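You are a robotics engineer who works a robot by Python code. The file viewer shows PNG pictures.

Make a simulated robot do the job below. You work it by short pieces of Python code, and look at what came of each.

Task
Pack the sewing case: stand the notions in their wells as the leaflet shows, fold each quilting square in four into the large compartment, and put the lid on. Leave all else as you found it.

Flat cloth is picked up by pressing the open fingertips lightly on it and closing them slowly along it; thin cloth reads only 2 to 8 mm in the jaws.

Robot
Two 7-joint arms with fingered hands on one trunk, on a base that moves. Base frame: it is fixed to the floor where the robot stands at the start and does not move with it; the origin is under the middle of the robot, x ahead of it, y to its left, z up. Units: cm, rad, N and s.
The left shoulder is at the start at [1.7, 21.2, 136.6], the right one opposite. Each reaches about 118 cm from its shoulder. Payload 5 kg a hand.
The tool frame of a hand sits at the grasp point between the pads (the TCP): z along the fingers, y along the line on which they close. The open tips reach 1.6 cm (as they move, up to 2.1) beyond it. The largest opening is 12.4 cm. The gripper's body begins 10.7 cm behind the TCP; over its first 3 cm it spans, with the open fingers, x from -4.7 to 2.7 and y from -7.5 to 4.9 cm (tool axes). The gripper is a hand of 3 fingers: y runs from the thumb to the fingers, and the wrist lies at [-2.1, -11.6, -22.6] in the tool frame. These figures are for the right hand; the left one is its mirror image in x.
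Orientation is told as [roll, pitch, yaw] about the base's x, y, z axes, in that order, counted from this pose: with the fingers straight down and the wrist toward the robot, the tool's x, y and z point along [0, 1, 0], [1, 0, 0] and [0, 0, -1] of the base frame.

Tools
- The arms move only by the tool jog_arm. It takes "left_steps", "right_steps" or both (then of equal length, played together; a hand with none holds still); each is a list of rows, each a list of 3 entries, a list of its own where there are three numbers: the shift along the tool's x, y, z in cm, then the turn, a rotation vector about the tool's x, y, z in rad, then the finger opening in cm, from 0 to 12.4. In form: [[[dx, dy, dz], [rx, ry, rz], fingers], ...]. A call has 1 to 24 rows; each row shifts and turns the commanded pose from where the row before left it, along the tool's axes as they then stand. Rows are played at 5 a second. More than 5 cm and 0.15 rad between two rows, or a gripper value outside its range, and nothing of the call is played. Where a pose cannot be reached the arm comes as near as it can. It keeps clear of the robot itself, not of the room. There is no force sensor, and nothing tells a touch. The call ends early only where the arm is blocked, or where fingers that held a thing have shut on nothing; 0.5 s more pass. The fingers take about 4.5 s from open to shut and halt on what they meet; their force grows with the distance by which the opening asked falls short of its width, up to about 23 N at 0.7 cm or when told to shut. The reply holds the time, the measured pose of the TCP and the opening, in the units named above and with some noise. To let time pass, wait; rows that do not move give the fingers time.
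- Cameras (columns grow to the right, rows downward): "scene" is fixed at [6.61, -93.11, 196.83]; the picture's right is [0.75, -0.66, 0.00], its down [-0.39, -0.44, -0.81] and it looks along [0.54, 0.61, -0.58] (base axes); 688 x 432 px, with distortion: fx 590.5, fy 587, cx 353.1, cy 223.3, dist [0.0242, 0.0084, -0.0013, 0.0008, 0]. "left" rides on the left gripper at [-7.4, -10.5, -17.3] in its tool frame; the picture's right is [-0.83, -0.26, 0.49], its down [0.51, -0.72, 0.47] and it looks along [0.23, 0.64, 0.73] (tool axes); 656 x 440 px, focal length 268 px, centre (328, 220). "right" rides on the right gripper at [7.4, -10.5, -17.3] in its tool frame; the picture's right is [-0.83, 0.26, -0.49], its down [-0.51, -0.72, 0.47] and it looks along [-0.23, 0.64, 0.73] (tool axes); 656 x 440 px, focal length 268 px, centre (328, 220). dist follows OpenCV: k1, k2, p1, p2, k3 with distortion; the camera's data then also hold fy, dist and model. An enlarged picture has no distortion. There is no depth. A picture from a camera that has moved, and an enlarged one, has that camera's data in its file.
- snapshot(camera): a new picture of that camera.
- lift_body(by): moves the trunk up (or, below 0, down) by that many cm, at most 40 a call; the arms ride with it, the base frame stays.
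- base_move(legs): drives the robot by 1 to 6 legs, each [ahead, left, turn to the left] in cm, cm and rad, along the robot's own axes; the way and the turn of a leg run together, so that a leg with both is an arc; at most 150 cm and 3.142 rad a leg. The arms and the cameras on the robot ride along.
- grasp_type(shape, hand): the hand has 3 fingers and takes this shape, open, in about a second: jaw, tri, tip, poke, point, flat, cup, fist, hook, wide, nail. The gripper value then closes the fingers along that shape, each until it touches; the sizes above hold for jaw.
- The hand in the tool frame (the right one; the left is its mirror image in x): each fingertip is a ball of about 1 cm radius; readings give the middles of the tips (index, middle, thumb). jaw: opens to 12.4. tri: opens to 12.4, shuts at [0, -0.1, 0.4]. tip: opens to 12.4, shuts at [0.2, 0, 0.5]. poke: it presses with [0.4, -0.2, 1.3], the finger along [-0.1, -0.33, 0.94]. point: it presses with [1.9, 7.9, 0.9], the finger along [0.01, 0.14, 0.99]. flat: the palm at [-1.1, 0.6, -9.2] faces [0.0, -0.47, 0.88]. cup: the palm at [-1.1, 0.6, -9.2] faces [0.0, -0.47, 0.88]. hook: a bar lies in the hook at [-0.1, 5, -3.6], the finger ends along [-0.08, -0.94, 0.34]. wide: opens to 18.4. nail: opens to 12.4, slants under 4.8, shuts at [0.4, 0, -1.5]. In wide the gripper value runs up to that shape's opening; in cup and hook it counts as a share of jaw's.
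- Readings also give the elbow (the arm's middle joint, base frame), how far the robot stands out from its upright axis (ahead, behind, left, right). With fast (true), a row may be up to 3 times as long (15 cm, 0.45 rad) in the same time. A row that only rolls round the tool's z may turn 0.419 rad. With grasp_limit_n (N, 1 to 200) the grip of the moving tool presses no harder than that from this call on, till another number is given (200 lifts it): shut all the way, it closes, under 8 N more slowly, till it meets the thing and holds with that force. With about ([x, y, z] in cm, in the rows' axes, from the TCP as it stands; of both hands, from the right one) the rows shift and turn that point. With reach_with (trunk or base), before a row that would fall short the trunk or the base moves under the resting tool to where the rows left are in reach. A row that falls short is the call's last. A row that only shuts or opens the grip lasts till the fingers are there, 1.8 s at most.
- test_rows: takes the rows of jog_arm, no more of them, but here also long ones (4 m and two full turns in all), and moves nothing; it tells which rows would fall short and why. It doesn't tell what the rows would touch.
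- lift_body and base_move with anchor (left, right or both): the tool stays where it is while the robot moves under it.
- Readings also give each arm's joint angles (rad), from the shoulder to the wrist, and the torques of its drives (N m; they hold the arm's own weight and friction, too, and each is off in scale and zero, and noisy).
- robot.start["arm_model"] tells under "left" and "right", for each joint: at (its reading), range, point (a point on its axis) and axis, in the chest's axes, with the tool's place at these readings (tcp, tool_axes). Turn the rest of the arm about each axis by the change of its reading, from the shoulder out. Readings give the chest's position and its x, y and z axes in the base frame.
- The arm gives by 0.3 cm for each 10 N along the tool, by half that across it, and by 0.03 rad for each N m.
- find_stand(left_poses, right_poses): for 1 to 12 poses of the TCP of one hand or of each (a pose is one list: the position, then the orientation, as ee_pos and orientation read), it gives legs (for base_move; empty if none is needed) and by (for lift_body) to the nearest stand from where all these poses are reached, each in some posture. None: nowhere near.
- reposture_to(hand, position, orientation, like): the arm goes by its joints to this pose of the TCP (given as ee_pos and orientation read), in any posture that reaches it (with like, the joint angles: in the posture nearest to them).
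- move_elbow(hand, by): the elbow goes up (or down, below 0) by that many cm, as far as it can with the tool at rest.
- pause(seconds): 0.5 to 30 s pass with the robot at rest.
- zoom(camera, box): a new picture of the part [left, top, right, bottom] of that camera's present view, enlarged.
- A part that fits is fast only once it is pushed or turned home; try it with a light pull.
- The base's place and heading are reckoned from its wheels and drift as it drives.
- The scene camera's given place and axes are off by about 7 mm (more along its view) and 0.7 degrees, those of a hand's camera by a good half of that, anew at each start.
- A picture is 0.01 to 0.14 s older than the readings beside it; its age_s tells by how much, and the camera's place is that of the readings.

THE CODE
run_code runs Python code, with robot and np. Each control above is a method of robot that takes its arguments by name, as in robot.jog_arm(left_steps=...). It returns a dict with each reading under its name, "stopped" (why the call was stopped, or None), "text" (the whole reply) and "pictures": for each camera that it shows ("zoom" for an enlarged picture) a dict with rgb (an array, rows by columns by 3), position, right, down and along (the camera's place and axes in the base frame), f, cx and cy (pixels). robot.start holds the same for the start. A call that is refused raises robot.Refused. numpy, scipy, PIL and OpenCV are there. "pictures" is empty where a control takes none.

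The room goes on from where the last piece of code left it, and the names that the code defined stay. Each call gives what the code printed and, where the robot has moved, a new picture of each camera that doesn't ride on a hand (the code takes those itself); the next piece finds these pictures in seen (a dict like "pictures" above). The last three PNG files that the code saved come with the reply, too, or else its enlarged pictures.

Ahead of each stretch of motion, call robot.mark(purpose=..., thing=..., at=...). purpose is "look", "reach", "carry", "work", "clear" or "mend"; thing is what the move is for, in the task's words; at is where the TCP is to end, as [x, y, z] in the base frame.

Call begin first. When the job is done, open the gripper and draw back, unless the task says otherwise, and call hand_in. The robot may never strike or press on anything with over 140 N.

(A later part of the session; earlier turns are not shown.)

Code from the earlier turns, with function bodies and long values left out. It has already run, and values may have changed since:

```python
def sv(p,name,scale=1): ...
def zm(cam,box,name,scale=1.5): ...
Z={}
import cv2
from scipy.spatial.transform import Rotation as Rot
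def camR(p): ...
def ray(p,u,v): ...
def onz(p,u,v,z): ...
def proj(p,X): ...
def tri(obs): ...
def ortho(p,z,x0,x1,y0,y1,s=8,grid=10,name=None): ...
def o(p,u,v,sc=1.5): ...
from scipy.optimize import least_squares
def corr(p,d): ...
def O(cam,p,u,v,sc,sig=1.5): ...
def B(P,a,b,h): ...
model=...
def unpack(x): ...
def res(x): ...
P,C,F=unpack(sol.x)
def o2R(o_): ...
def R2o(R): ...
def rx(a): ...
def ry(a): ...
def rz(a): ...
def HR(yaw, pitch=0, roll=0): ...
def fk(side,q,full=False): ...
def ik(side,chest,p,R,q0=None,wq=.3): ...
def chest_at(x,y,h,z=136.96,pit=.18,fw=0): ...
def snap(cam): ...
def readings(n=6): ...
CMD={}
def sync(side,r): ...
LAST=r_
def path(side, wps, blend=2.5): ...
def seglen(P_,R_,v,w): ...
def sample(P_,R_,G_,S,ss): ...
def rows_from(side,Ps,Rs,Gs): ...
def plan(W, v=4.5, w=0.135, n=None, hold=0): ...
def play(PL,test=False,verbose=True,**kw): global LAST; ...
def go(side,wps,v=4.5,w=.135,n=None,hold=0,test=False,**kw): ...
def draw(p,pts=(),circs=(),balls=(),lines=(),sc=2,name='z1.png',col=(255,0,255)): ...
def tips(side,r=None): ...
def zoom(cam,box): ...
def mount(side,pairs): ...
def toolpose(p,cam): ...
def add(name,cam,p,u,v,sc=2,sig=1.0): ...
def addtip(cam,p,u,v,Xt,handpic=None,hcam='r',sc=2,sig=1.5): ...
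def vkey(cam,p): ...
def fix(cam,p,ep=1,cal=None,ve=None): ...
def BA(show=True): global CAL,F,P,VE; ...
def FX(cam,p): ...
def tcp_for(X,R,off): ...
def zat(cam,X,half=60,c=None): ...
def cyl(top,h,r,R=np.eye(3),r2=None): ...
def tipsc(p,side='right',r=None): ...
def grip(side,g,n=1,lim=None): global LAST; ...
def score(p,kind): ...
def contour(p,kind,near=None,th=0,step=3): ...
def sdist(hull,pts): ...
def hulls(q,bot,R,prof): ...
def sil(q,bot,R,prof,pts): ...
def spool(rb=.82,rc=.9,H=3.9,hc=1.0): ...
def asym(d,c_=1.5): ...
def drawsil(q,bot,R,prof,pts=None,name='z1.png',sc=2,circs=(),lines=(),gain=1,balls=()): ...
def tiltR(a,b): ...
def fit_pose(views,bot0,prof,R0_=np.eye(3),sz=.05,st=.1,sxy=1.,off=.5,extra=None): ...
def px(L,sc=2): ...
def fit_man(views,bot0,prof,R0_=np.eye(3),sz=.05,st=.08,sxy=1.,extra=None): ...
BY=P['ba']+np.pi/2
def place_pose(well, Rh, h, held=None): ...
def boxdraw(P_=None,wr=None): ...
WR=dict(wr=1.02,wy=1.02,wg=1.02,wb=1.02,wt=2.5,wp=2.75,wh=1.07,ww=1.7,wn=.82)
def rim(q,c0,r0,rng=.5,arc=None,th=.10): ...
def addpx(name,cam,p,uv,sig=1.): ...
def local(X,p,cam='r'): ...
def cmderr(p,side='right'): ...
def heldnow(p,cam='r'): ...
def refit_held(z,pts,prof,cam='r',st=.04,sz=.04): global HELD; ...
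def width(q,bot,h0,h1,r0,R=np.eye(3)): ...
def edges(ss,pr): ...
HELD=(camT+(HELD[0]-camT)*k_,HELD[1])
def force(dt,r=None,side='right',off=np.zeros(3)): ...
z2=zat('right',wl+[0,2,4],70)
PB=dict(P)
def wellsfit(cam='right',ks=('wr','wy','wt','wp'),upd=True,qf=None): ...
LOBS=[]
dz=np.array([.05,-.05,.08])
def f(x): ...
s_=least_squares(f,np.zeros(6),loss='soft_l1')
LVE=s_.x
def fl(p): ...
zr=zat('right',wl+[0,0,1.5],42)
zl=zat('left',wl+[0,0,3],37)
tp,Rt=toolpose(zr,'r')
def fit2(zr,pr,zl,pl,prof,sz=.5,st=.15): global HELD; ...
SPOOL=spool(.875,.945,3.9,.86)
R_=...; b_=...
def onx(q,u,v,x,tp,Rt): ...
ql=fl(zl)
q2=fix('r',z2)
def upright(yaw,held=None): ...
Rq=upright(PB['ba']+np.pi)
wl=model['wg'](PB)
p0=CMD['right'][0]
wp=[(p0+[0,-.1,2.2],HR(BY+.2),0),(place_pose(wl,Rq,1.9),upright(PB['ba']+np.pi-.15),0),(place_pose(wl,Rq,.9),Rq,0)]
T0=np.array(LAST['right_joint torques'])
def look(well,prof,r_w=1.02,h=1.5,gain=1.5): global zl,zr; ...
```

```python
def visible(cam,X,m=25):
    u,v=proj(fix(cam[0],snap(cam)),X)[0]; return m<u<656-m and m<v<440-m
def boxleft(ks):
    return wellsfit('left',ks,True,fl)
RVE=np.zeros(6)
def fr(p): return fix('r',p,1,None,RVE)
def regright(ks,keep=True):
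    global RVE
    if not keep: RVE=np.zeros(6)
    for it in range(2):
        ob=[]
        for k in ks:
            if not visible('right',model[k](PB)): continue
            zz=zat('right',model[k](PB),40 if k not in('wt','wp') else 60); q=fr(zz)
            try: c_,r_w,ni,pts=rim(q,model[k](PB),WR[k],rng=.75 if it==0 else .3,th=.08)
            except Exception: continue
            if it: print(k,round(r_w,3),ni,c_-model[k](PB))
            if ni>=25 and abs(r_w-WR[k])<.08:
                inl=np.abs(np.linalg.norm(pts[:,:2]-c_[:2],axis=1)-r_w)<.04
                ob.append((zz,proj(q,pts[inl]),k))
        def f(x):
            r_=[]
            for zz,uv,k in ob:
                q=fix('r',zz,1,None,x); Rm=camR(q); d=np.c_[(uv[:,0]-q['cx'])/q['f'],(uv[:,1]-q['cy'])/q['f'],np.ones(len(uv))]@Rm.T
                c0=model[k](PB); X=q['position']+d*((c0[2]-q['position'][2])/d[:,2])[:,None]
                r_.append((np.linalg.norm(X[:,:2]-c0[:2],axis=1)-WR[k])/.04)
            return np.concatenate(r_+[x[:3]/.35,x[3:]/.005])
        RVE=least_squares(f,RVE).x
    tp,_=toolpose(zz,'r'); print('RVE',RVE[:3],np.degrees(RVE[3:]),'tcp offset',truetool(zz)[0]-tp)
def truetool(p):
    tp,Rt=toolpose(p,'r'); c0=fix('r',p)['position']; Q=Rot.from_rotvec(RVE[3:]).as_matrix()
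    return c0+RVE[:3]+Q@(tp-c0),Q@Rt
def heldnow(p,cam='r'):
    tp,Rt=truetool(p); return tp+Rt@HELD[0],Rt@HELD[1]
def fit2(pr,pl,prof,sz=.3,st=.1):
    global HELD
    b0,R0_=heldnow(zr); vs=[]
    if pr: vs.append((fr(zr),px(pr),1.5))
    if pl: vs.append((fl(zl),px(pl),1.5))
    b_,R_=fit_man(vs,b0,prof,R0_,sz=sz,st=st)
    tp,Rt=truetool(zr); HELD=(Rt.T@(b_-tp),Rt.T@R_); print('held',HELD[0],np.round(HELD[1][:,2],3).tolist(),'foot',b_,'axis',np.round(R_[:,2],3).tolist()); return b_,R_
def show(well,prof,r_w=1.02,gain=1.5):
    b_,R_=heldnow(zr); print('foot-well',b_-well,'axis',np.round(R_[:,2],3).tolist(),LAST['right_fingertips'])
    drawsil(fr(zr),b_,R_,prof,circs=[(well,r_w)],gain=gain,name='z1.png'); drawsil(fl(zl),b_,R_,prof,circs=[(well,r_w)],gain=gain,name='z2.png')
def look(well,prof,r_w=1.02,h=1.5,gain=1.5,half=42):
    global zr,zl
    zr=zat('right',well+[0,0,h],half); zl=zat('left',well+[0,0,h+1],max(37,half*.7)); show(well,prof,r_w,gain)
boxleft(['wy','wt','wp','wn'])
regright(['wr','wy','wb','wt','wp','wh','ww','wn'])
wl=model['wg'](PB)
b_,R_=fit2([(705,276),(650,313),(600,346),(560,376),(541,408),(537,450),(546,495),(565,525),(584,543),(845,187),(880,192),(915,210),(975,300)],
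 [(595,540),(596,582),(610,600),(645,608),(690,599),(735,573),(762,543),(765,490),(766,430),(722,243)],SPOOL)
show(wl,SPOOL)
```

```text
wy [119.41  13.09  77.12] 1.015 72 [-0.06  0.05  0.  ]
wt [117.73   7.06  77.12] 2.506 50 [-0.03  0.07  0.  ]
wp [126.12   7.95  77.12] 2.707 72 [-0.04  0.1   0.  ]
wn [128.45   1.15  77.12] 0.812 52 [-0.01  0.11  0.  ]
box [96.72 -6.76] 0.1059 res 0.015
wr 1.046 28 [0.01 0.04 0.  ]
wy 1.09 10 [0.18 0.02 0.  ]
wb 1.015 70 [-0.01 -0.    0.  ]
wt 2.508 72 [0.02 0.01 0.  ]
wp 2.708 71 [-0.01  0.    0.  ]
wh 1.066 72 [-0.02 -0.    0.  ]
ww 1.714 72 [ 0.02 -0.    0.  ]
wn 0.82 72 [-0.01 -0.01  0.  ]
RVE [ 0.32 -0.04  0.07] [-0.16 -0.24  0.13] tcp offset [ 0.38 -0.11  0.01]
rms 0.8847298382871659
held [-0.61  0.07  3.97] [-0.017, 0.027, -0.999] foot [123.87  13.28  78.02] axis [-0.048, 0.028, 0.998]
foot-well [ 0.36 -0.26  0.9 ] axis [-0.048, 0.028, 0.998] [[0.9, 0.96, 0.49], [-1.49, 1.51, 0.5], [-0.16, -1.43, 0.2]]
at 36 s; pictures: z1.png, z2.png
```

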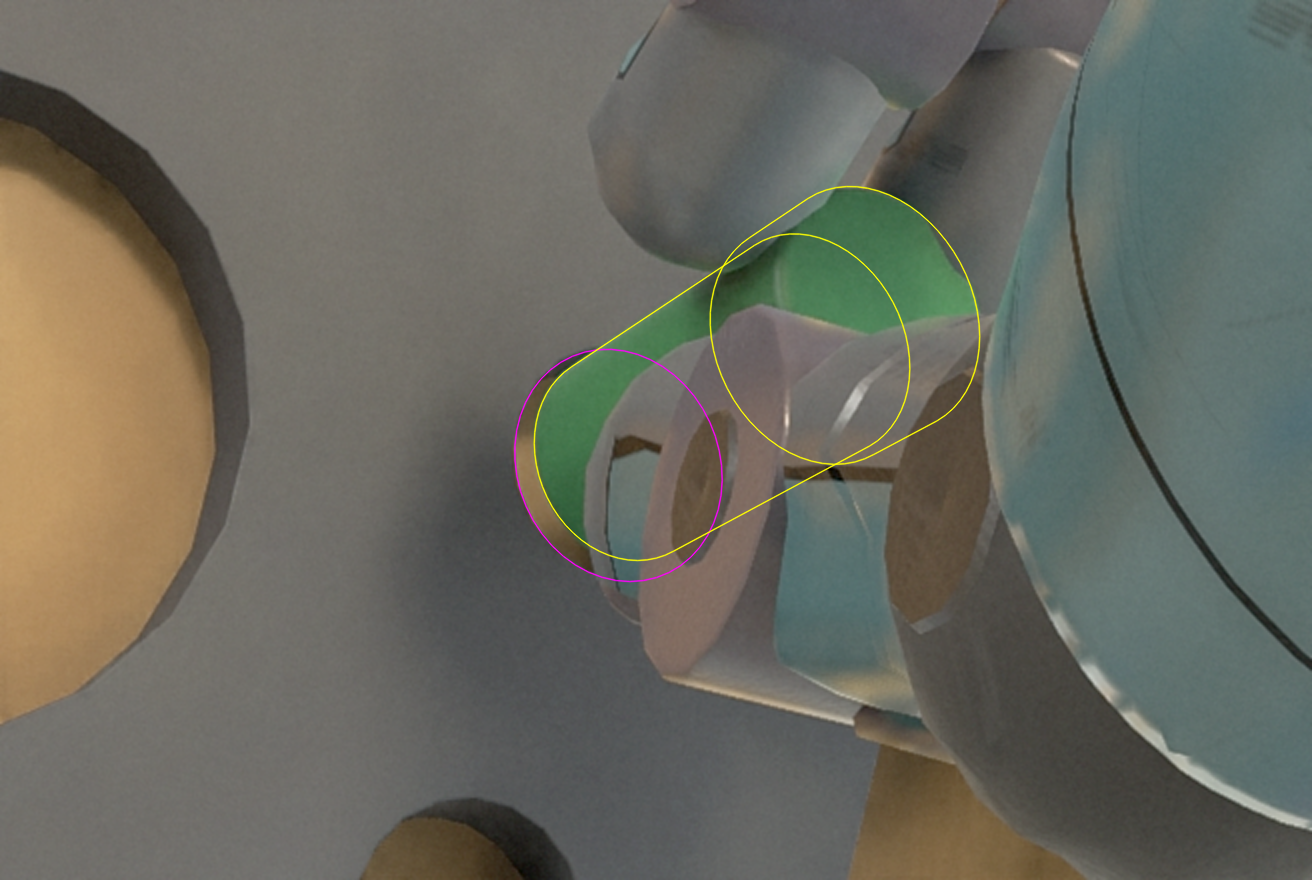

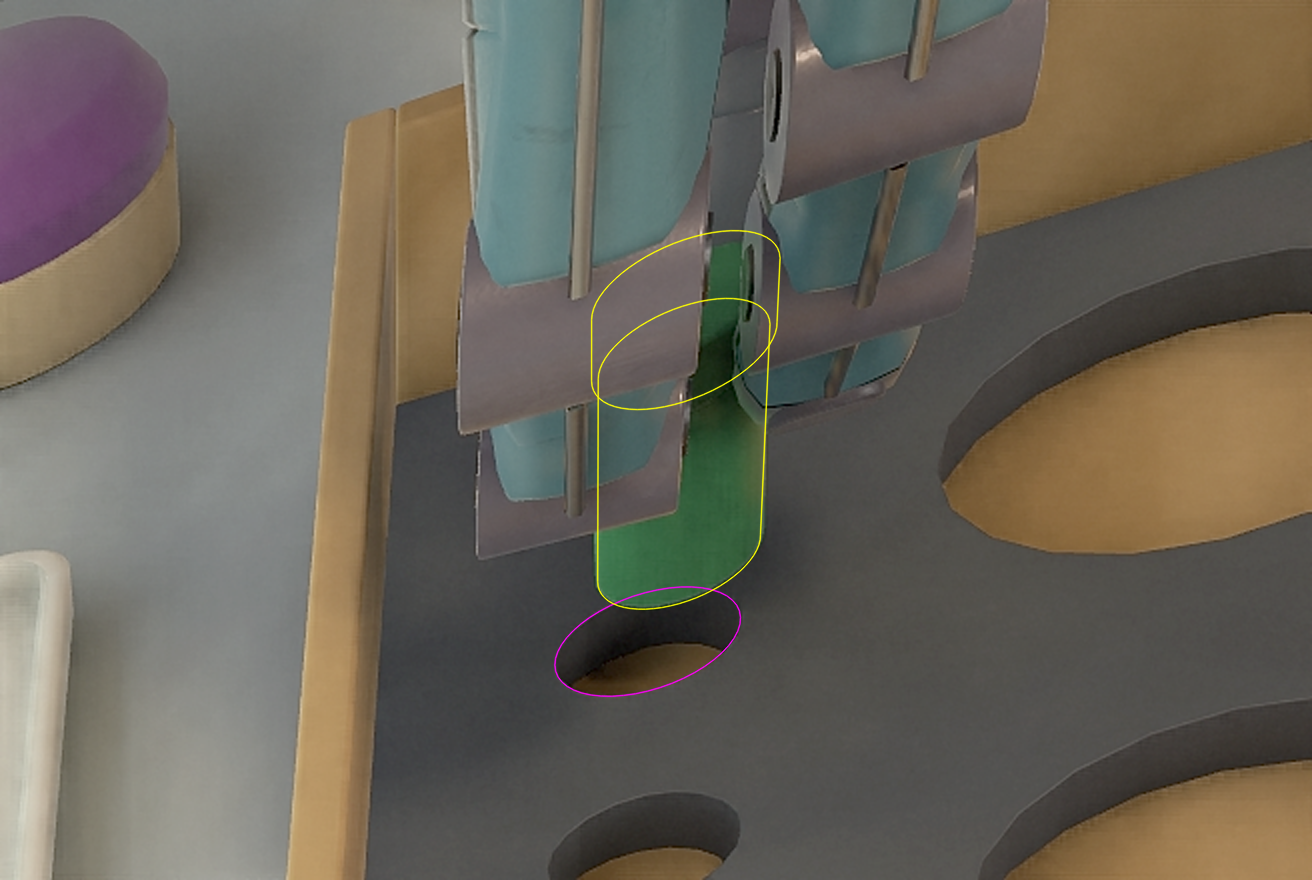

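```python
def insert(well,depth=.45,via=.35,v=.4):
    b_,R_=heldnow(zr); p0=CMD['right'][0]
    go('right',[(p0+well+[0,0,via]-b_,None,None),(p0+well-[0,0,depth]-b_,None,None)],v=v)
    print('force',force(np.array(LAST['right_joint torques'])-T0)[0])
robot.mark(purpose='carry',thing='green spool',at=list(place_pose(wl,Rq,-.45)))
insert(wl); look(wl,SPOOL)
```

```text
right t 37.0 pos [123.33, 13.14, 80.65] err [0.07 0.03 0.03] rot err [-0.003, -0.005, -0.001] open 0.85 elbow [137.19, -26.8, 111.42] chest z 136.95
{"right joints allow a turn about the tool's z of": [5.76, -1.745]}
force [ 0.04 -0.37 -0.32]
foot-well [ 0.03 -0.02 -0.41] axis [-0.05, 0.03, 0.998] [[0.86, 1.01, 0.6], [-1.65, 1.43, 0.44], [0.14, -1.54, 0.34]]
at 37 s; pictures: scene, z1.png, z2.png
```

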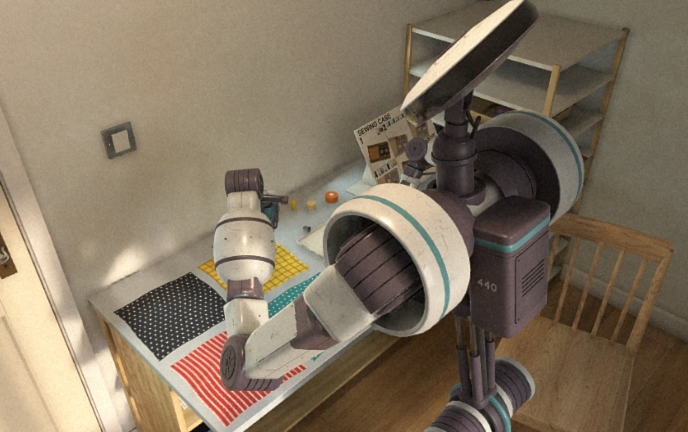

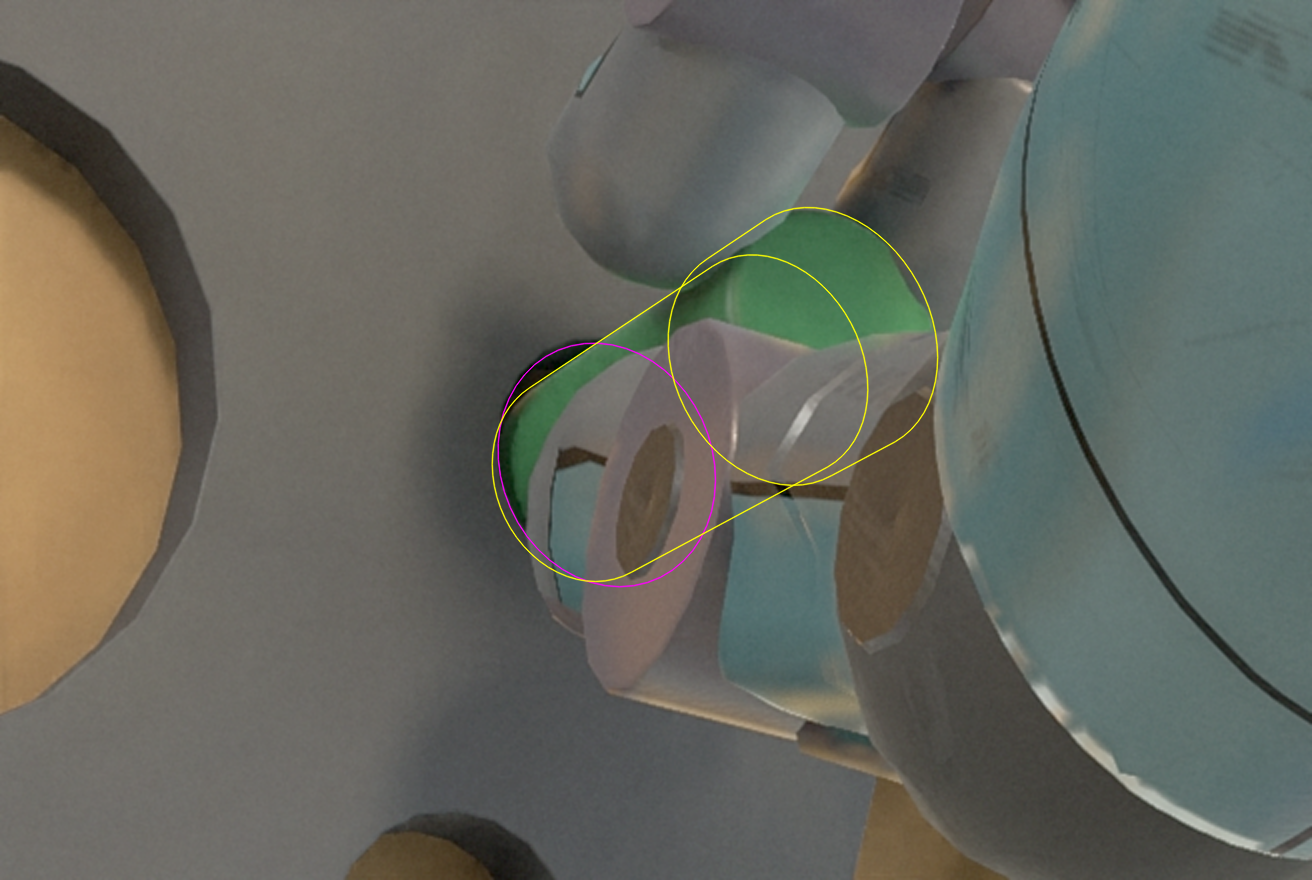

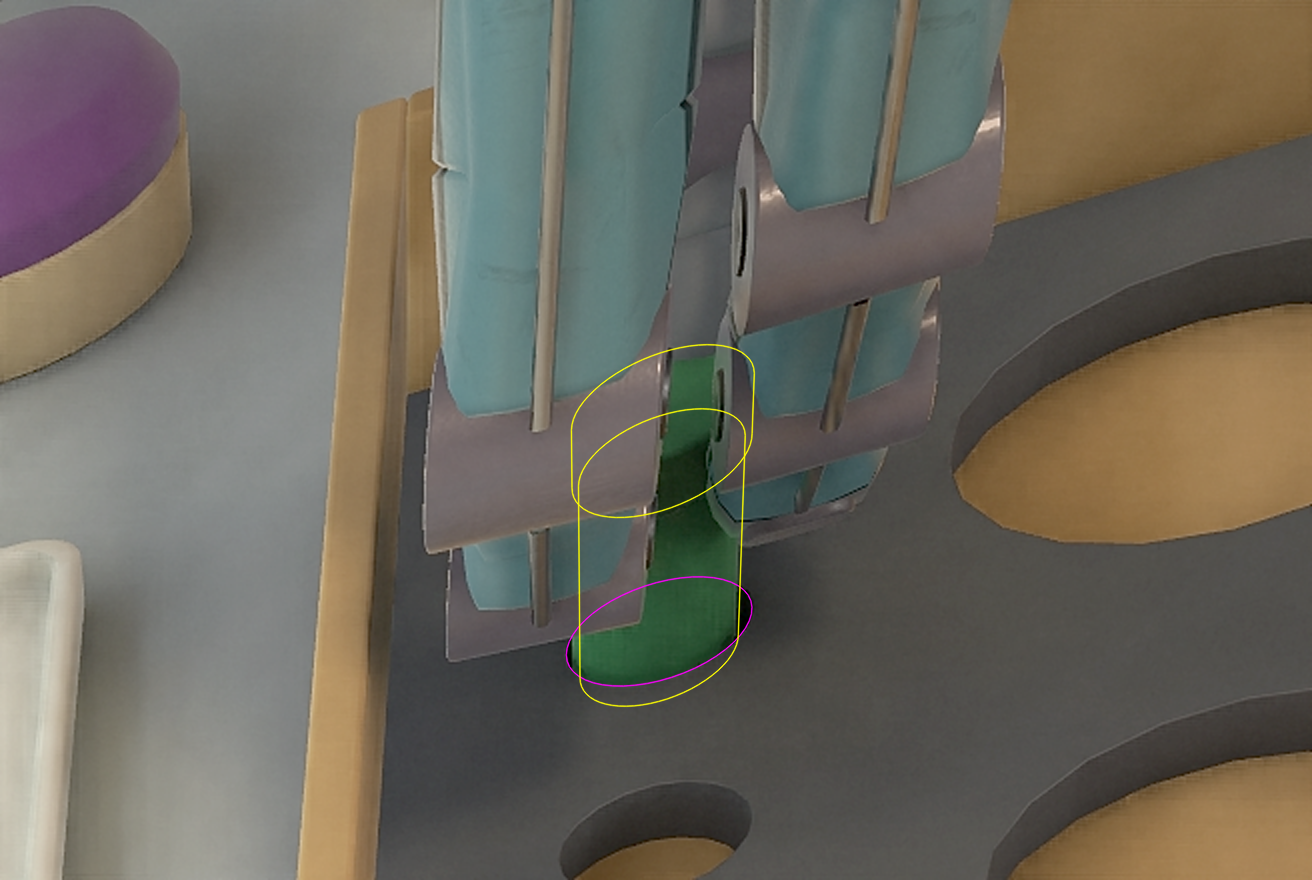

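```python
robot.mark(purpose='clear',thing='green spool',at=list(CMD['right'][0]+[0,0,5]))
grip('right',2.4)
# finger model (tool frame) relative to grip state
def fingers(open_=0):
    o_=open_
    idx=[(.87,.96+.9*o_,.49),(.85,2.0+.7*o_,-1.0),(1.15,3.16+.4*o_,-3.97)]
    mid=[(-1.58,1.42+.45*o_,.46),(-1.65,3.25+.35*o_,-.45),(-1.7,5.05+.2*o_,-3.55)]
    th=[(0,-1.62-.25*o_,.35),(.05,-2.8-.2*o_,-1.82),(0,-4.3,-4.8)]
    pts=[];rad=[]
    for ch_,rr in ((idx,(1,1.12,1.2)),(mid,(1,1.12,1.2)),(th,(1.05,1.25,1.3))):
        for i in range(2):
            for t in np.linspace(0,1,8): pts.append(np.array(ch_[i])*(1-t)+np.array(ch_[i+1])*t); rad.append(rr[i]*(1-t)+rr[i+1]*t)
    return np.array(pts),np.array(rad)
def clearance(tcp,R,placed=(),open_=1,mdl=None):
    pts,rad=mdl or fingers(open_); X=(tcp+pts@R.T-B(PB,0,0,0))@rz(PB['ba']); t=PB['t']; H=PB['H']; out={}
    def slab(d,top): return np.min(np.hypot(np.maximum(d,0),np.maximum(X[:,2]-top,0))+np.minimum(d,0)*(X[:,2]<top)-rad)
    out['back']=slab(PB['W']-t-X[:,1],H); out['front']=slab(X[:,1]-t,H); out['right']=slab(PB['L']-t-X[:,0],H)
    out['div']=slab(np.abs(X[:,0]-PB['dx']-.22)-.22,PB['dh']); out['foam']=np.min(X[:,2]-PB['zf']-rad)
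    for k,(r,h) in placed:
        c_=(model[k](PB)-B(PB,0,0,0))@rz(PB['ba']); out[k]=slab(np.linalg.norm(X[:,:2]-c_[:2],axis=1)-r,PB['fl']+h)
    return {k:round(float(v),2) for k,v in out.items()}
best=[]
H0=(np.array([-.62,.05,3.93]),np.diag([1,-1,-1.]))
for yw in range(-180,181,10):
    for tl in (0,4,7,10,14):
        bb=None
        for az in range(0,360,20):
            R=Rot.from_rotvec(np.radians(tl)*np.array([-np.sin(np.radians(az)+PB['ba']),np.cos(np.radians(az)+PB['ba']),0])).as_matrix()@HR(np.radians(yw)+PB['ba'])
            c_=clearance(place_pose(model['wb'](PB),R,-.3,H0),R,[('wg',(.945,3.9))]); m=min(c_.values())
            if bb is None or m>bb[0]: bb=(m,az)
            if tl==0: break
        best.append((yw,tl,bb))
for yw in range(-180,181,10): print(yw,[b for y_,t_,b in best if y_==yw])
```

```text
right t 38.2 open 2.52 [[0.91, 2.08, 0.48], [-1.57, 2.22, 0.38], [-0.03, -2.26, 0.3]] [123.34, 13.12, 80.67] None
-180 [(-1.02, 0), (-0.68, 180), (-0.55, 140), (-0.54, 140), (-0.41, 120)]
-170 [(-1.08, 0), (-0.75, 180), (-0.77, 140), (-0.72, 120), (-0.76, 120)]
-160 [(-1.08, 0), (-0.76, 180), (-0.79, 240), (-0.83, 120), (-0.91, 260)]
-150 [(-1.02, 0), (-0.69, 200), (-0.7, 240), (-0.6, 240), (-0.54, 240)]
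-140 [(-0.87, 0), (-0.55, 180), (-0.41, 220), (-0.35, 220), (-0.24, 240)]
-130 [(-0.66, 0), (-0.34, 180), (-0.12, 200), (0.0, 220), (0.1, 220)]
-120 [(-0.41, 0), (-0.07, 180), (0.15, 200), (0.33, 200), (0.46, 220)]
-110 [(-0.24, 0), (0.09, 240), (0.25, 240), (0.4, 220), (0.64, 220)]
-100 [(-0.44, 0), (-0.08, 260), (0.19, 260), (0.45, 260), (0.67, 240)]
-90 [(-0.57, 0), (-0.21, 260), (0.03, 260), (0.23, 240), (0.39, 240)]
-80 [(-0.63, 0), (-0.31, 240), (-0.21, 240), (-0.06, 220), (0.16, 220)]
-70 [(-0.78, 0), (-0.51, 200), (-0.38, 220), (-0.22, 220), (0.01, 220)]
-60 [(-1.04, 0), (-0.7, 180), (-0.51, 200), (-0.33, 200), (-0.24, 220)]
-50 [(-1.16, 0), (-0.88, 180), (-0.64, 180), (-0.46, 200), (-0.17, 200)]
-40 [(-1.26, 0), (-0.97, 180), (-0.73, 180), (-0.48, 180), (-0.24, 200)]
-30 [(-1.28, 0), (-0.99, 180), (-0.75, 180), (-0.5, 180), (-0.16, 180)]
-20 [(-1.59, 0), (-1.06, 180), (-0.82, 160), (-0.6, 160), (-0.27, 160)]
-10 [(-1.92, 0), (-1.15, 160), (-0.95, 160), (-0.77, 160), (-0.46, 160)]
0 [(-2.16, 0), (-1.35, 180), (-1.07, 160), (-0.88, 180), (-0.66, 160)]
10 [(-2.28, 0), (-1.48, 180), (-1.08, 160), (-0.94, 180), (-0.87, 140)]
20 [(-2.29, 0), (-1.51, 180), (-1.07, 180), (-0.94, 180), (-0.93, 220)]
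30 [(-2.2, 0), (-1.45, 180), (-1.08, 180), (-0.93, 180), (-0.69, 200)]
40 [(-1.99, 0), (-1.3, 200), (-1.07, 180), (-0.83, 180), (-0.52, 200)]
50 [(-1.68, 0), (-1.1, 200), (-0.92, 200), (-0.68, 200), (-0.43, 200)]
60 [(-1.27, 0), (-0.94, 200), (-0.68, 200), (-0.47, 220), (-0.18, 220)]
70 [(-1.05, 0), (-0.74, 260), (-0.51, 240), (-0.26, 240), (-0.03, 240)]
80 [(-1.39, 0), (-0.96, 240), (-0.72, 260), (-0.45, 260), (-0.09, 260)]
90 [(-1.62, 0), (-1.08, 260), (-0.81, 260), (-0.58, 260), (-0.24, 260)]
100 [(-1.75, 0), (-1.09, 260), (-0.9, 260), (-0.64, 260), (-0.31, 260)]
110 [(-1.76, 0), (-1.09, 280), (-0.91, 280), (-0.65, 280), (-0.32, 280)]
120 [(-1.66, 0), (-1.09, 280), (-0.86, 280), (-0.59, 280), (-0.26, 280)]
130 [(-1.45, 0), (-0.97, 280), (-0.76, 280), (-0.49, 280), (-0.31, 280)]
140 [(-1.14, 0), (-0.82, 280), (-0.55, 280), (-0.35, 260), (-0.34, 260)]
150 [(-0.74, 0), (-0.45, 260), (-0.42, 240), (-0.49, 240), (-0.53, 260)]
160 [(-0.69, 0), (-0.36, 180), (-0.36, 220), (-0.41, 240), (-0.31, 240)]
170 [(-0.88, 0), (-0.55, 180), (-0.3, 180), (-0.45, 140), (-0.52, 240)]
180 [(-1.02, 0), (-0.68, 180), (-0.55, 140), (-0.54, 140), (-0.41, 120)]
at 38 s; pictures: scene
```

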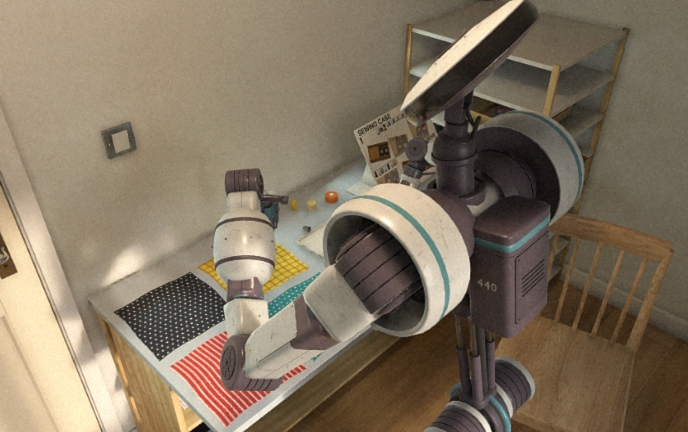

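```python
def lean(az,tl): return Rot.from_rotvec(np.radians(tl)*np.array([-np.sin(np.radians(az)+PB['ba']),np.cos(np.radians(az)+PB['ba']),0])).as_matrix()
Rb=lean(235,6.5)@HR(np.radians(249)+PB['ba'])
print(clearance(place_pose(model['wb'](PB),Rb,-.3,H0),Rb,[('wg',(.945,3.9))]))
def testposes(side,poses):
    rows=rows_from(side,[np.array(p,float) for p,R in poses],[R for p,R in poses],[CMD[side][2]]*len(poses)); print(robot.test_rows(**{side+'_steps':rows})['text'])
bt=F['blu_top']+[0.05,-.05,.15]
Rpk=HR(np.radians(200)+PB['ba'])
p0=CMD['right'][0]
testposes('right',[(p0+[0,0,5],CMD['right'][1]),(bt+[0,0,5],Rpk),(bt,Rpk),(bt+[0,0,7],Rpk),(place_pose(model['wb'](PB),Rb,5,H0),Rb),(place_pose(model['wb'](PB),Rb,-.3,H0),Rb)])
ch=(np.array(LAST['chest position']),np.array(LAST['chest axes']).T); q=LAST['right_joint angles']
for p_,R_ in [(bt,Rpk),(place_pose(model['wb'](PB),Rb,-.3,H0),Rb)]:
    q,e_,el=ik('right',ch,p_,R_,q); print(q,e_,el)
look(wl,None)
```

```text
{'back': 0.29, 'front': 10.76, 'right': 0.23, 'div': 11.36, 'foam': 1.92, 'wg': 0.94}
every row is in reach
right fingertips at the last pose, as now bent (base frame): [[128.4, 11.3, 80.1], [126.0, 11.9, 80.1], [128.7, 15.7, 80.7]]
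[ 0.59  1.04 -0.45  0.99  1.64 -1.74 -2.26] 0.0 [137.96 -24.18 114.3 ]
[ 0.74  0.96 -0.7   1.32  1.33 -1.89 -2.61] 0.0 [135.13 -19.83 113.21]
foot-well [ 0.04 -0.04 -0.4 ] axis [-0.051, 0.029, 0.998] [[0.91, 2.08, 0.48], [-1.57, 2.22, 0.38], [-0.03, -2.26, 0.3]]
at 38 s; pictures: scene, z1.png, z2.png
```

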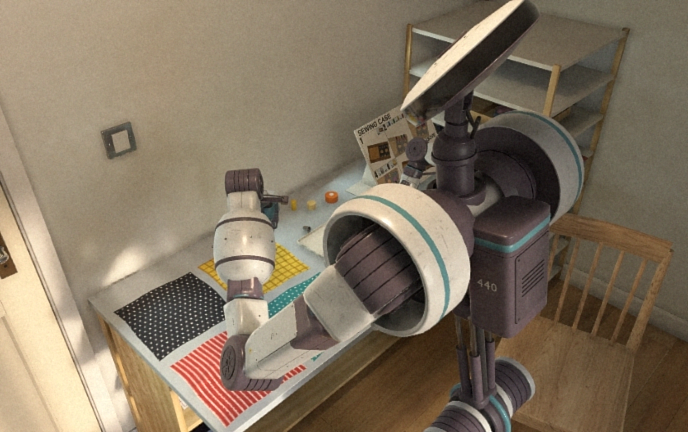

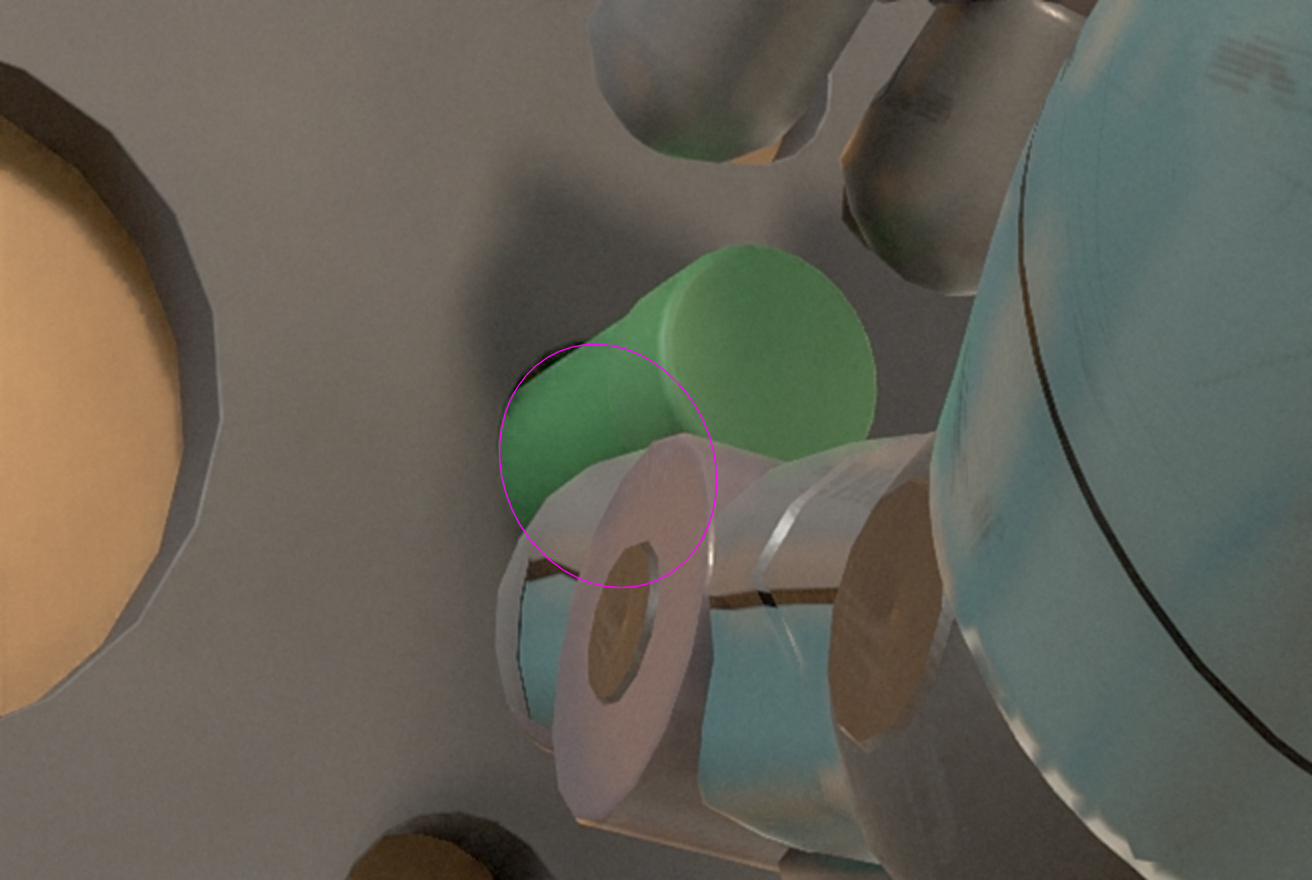

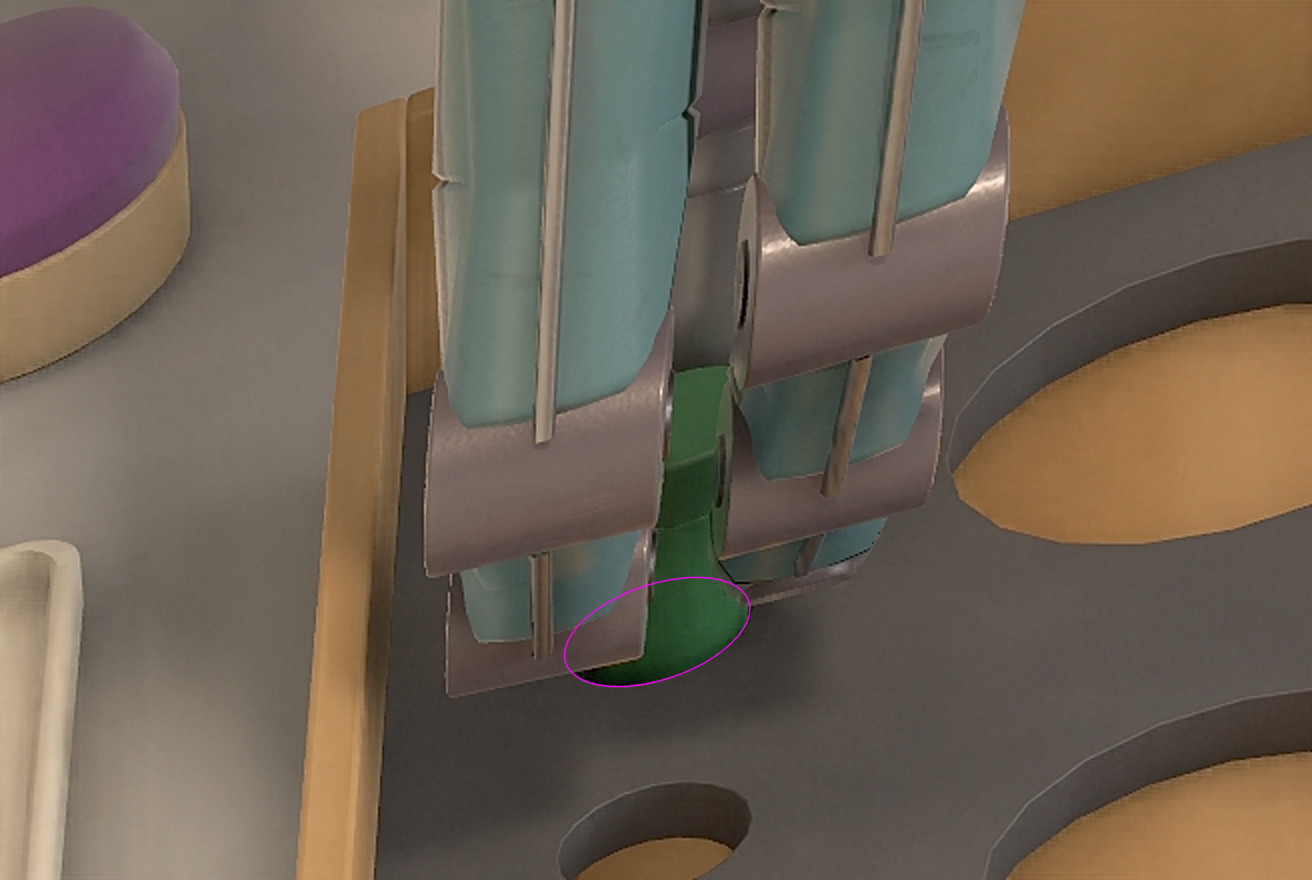

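```python
ZW=PB['zt']; print(ZW)
OFFS=np.array([.38,-.11,0])
SP_OFF=np.array([-0.55,0.12,0.0])
bt=np.array([*(F['blu_top'][:2]+[.05,-.05]),ZW+3.9])
g=tcp_for(bt,Rpk,SP_OFF)-OFFS
robot.mark(purpose='reach',thing='blue spool',at=list(g))
p0=CMD['right'][0]
go('right',[(p0+[0,0,3.6],None,2.4),(p0+[5,-1,5],None,3),(g+[-1,0,5],Rpk,3.6),(g+[0,0,3],Rpk,3.6)],v=[2,4,4,2])
def locate(kind,bot0,prof,th=0,half=42,qf=None,cam='right',rad=170):
    z=zat(cam,bot0+[0,0,2],half); q=(qf or fr)(z); c_=proj(q,bot0+[0,0,2])[0]
    m=(score(z,kind)>th).astype('uint8'); m=cv2.morphologyEx(m,cv2.MORPH_OPEN,np.ones((3,3),'uint8'))
    cs,_=cv2.findContours(m,cv2.RETR_EXTERNAL,cv2.CHAIN_APPROX_NONE)
    cs=[c for c in cs if cv2.contourArea(c)>300]; c=max(cs,key=lambda c:cv2.pointPolygonTest(c,(float(c_[0]),float(c_[1])),True))
    pts=c[::3,0,:].astype(float)
    f=lambda x:asym(sil(q,np.array([x[0],x[1],bot0[2]]),np.eye(3),prof,pts)+1,3)
    x=least_squares(lambda x:sil(q,np.array([x[0],x[1],bot0[2]]),np.eye(3),prof,pts)+1,bot0[:2],loss='soft_l1').x
    x=least_squares(f,x).x; b=np.array([x[0],x[1],bot0[2]]); drawsil(q,b,np.eye(3),prof,pts,gain=1.4,name='z1.png',balls=[(x,1) for x in tipst(z)]); print('found',b,'shift',b-bot0); return b,z
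def tipst(p):
    tp,Rt=truetool(p); return tp+np.array(LAST['right_fingertips'])@Rt.T
_sc=score
def score(p,kind):
    if kind=='blue':
        a=cv2.GaussianBlur(np.asarray(p['rgb']).astype('float32'),(0,0),.9)+2; return np.minimum(np.log(a[...,2]/a[...,0])-.4,np.log(a[...,2]/a[...,1])-.25)
    return _sc(p,kind)
bb,z=locate('blue',bt-[0,0,3.9],SPOOL)
zl=zat('left',model['wg'](PB),45); drawsil(fl(zl),model['wg'](PB)-[0,0,.77],np.eye(3),SPOOL,name='z2.png',gain=1.4)
```

```text
75.69925009038516
right t 40.3 pos [140.89, 9.28, 82.61] err [0.03 0.04 0.01] rot err [0.0, 0.004, 0.001] open 3.62 elbow [139.1, -25.3, 115.61] chest z 136.97
{"right joints allow a turn about the tool's z of": [1.745, -1.047]}
found [140.72   9.33  75.7 ] shift [-0.17 -0.24  0.  ]
at 40 s; pictures: scene, z1.png, z2.png
```

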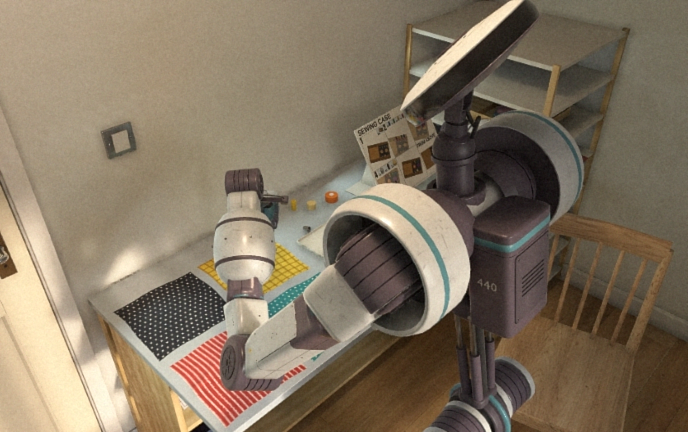

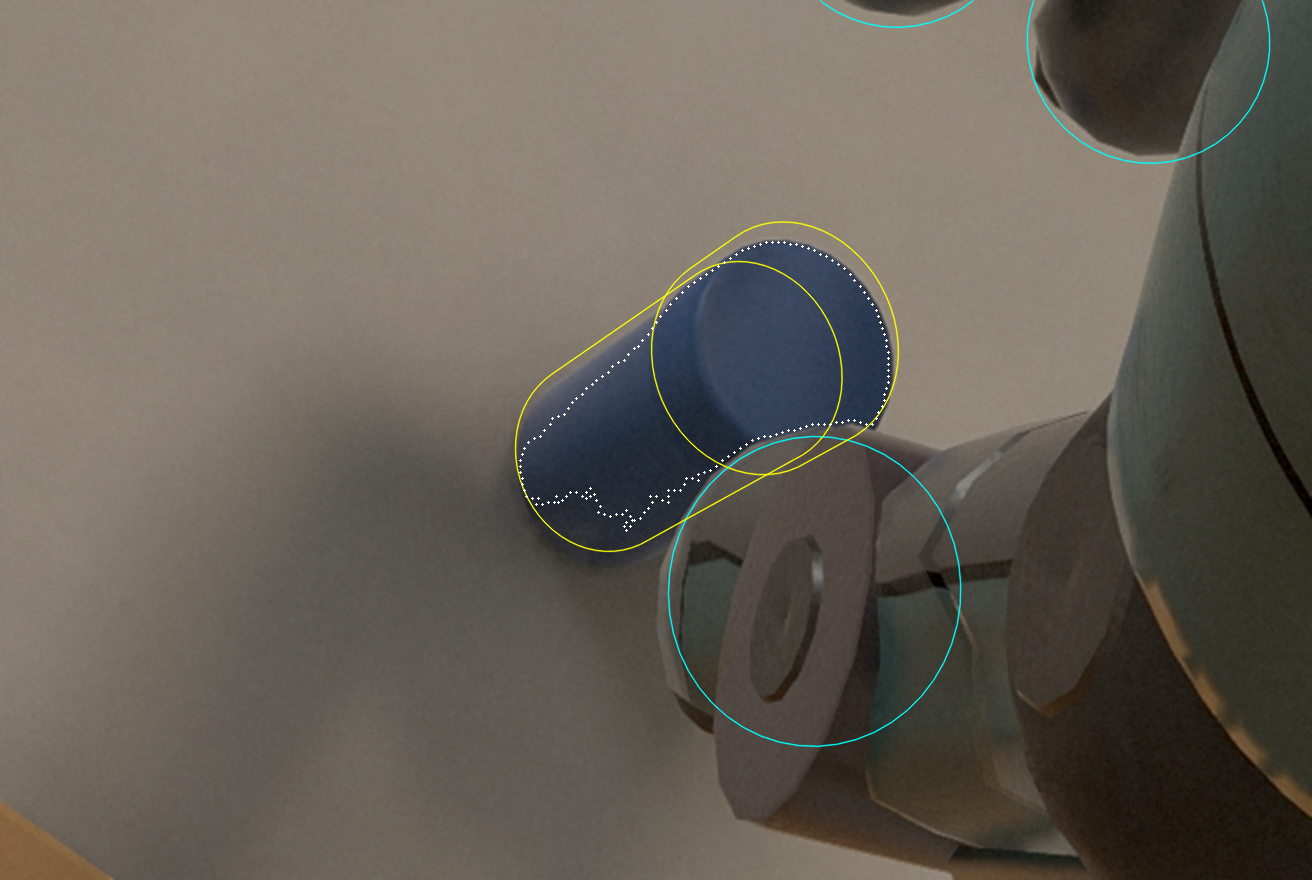

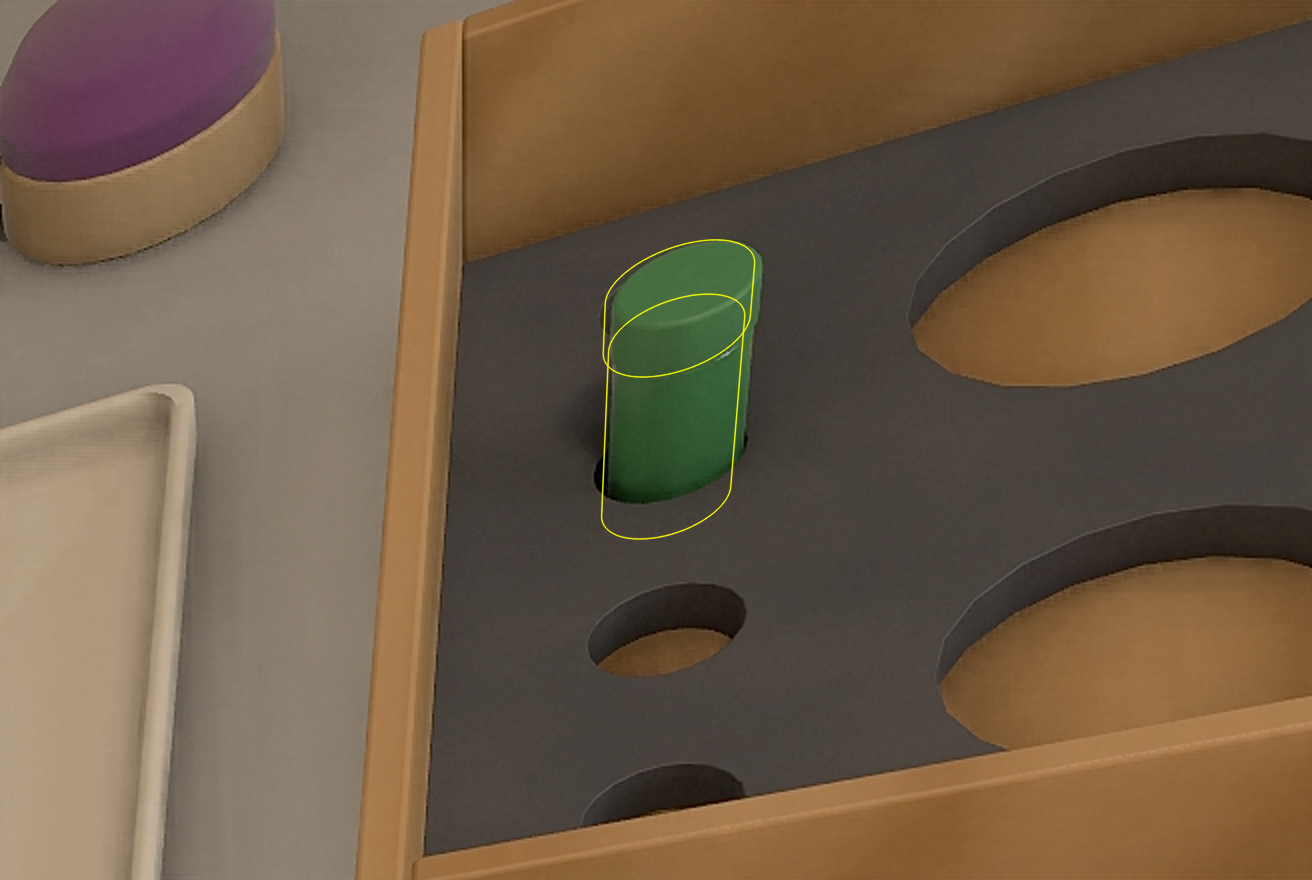

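```python
def locman(z,pts,bot0,prof,sz=.15,qf=None):
    q=(qf or fr)(z); b,R_=fit_man([(q,px(pts),1.5)],bot0,prof,sz=sz,st=1e-4); print('found',b,'shift',b-bot0); return b
bb=locman(z,[(640,320),(590,356),(545,390),(522,425),(516,470),(530,520),(565,556),(605,568),(650,556),(700,272),(735,250),(775,240),(820,252),(865,290),(888,345),(890,385),(878,425),(660,310)],bb,SPOOL)
drawsil(fr(z),bb,np.eye(3),SPOOL,gain=1.4,name='z3.png')
def grab(z,top,off,g_open,lim=8,v=1.2):
    tp,Rt=truetool(z); d=tcp_for(top,Rt,off)-tp; p0=CMD['right'][0]; print('move',d)
    go('right',[(p0+d*[1,1,.4],None,g_open),(p0+d,None,g_open)],v=v)
    grip('right',0,1,lim)
grab(z,bb+[0,0,3.9],SP_OFF+[0,0,-.05],3.2)
HELD=(np.array([-.6,.07,3.87]),np.diag([1,-1,-1.]))
zr=zat('right',bb+[0,0,2],42); b_,R_=heldnow(zr); drawsil(fr(zr),b_,R_,SPOOL,gain=1.5,name='z1.png')
```

```text
rms 0.7884659085929079
found [140.77   9.42  75.54] shift [ 0.05  0.09 -0.15]
move [-0.02 -0.1  -3.27]
right t 41.6 pos [140.92, 9.08, 79.36] err [ 0.08 -0.06  0.03] rot err [-0.001, 0.002, 0.001] open 3.45 elbow [138.1, -24.62, 114.1] chest z 136.97
{"right joints allow a turn about the tool's z of": [1.745, -0.873]}
right t 43.5 open 0.95 [[0.88, 1.09, 0.47], [-1.52, 1.51, 0.46], [0.1, -1.57, 0.27]] [140.9, 9.12, 79.37] None
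at 44 s; pictures: scene, z3.png, z1.png
```

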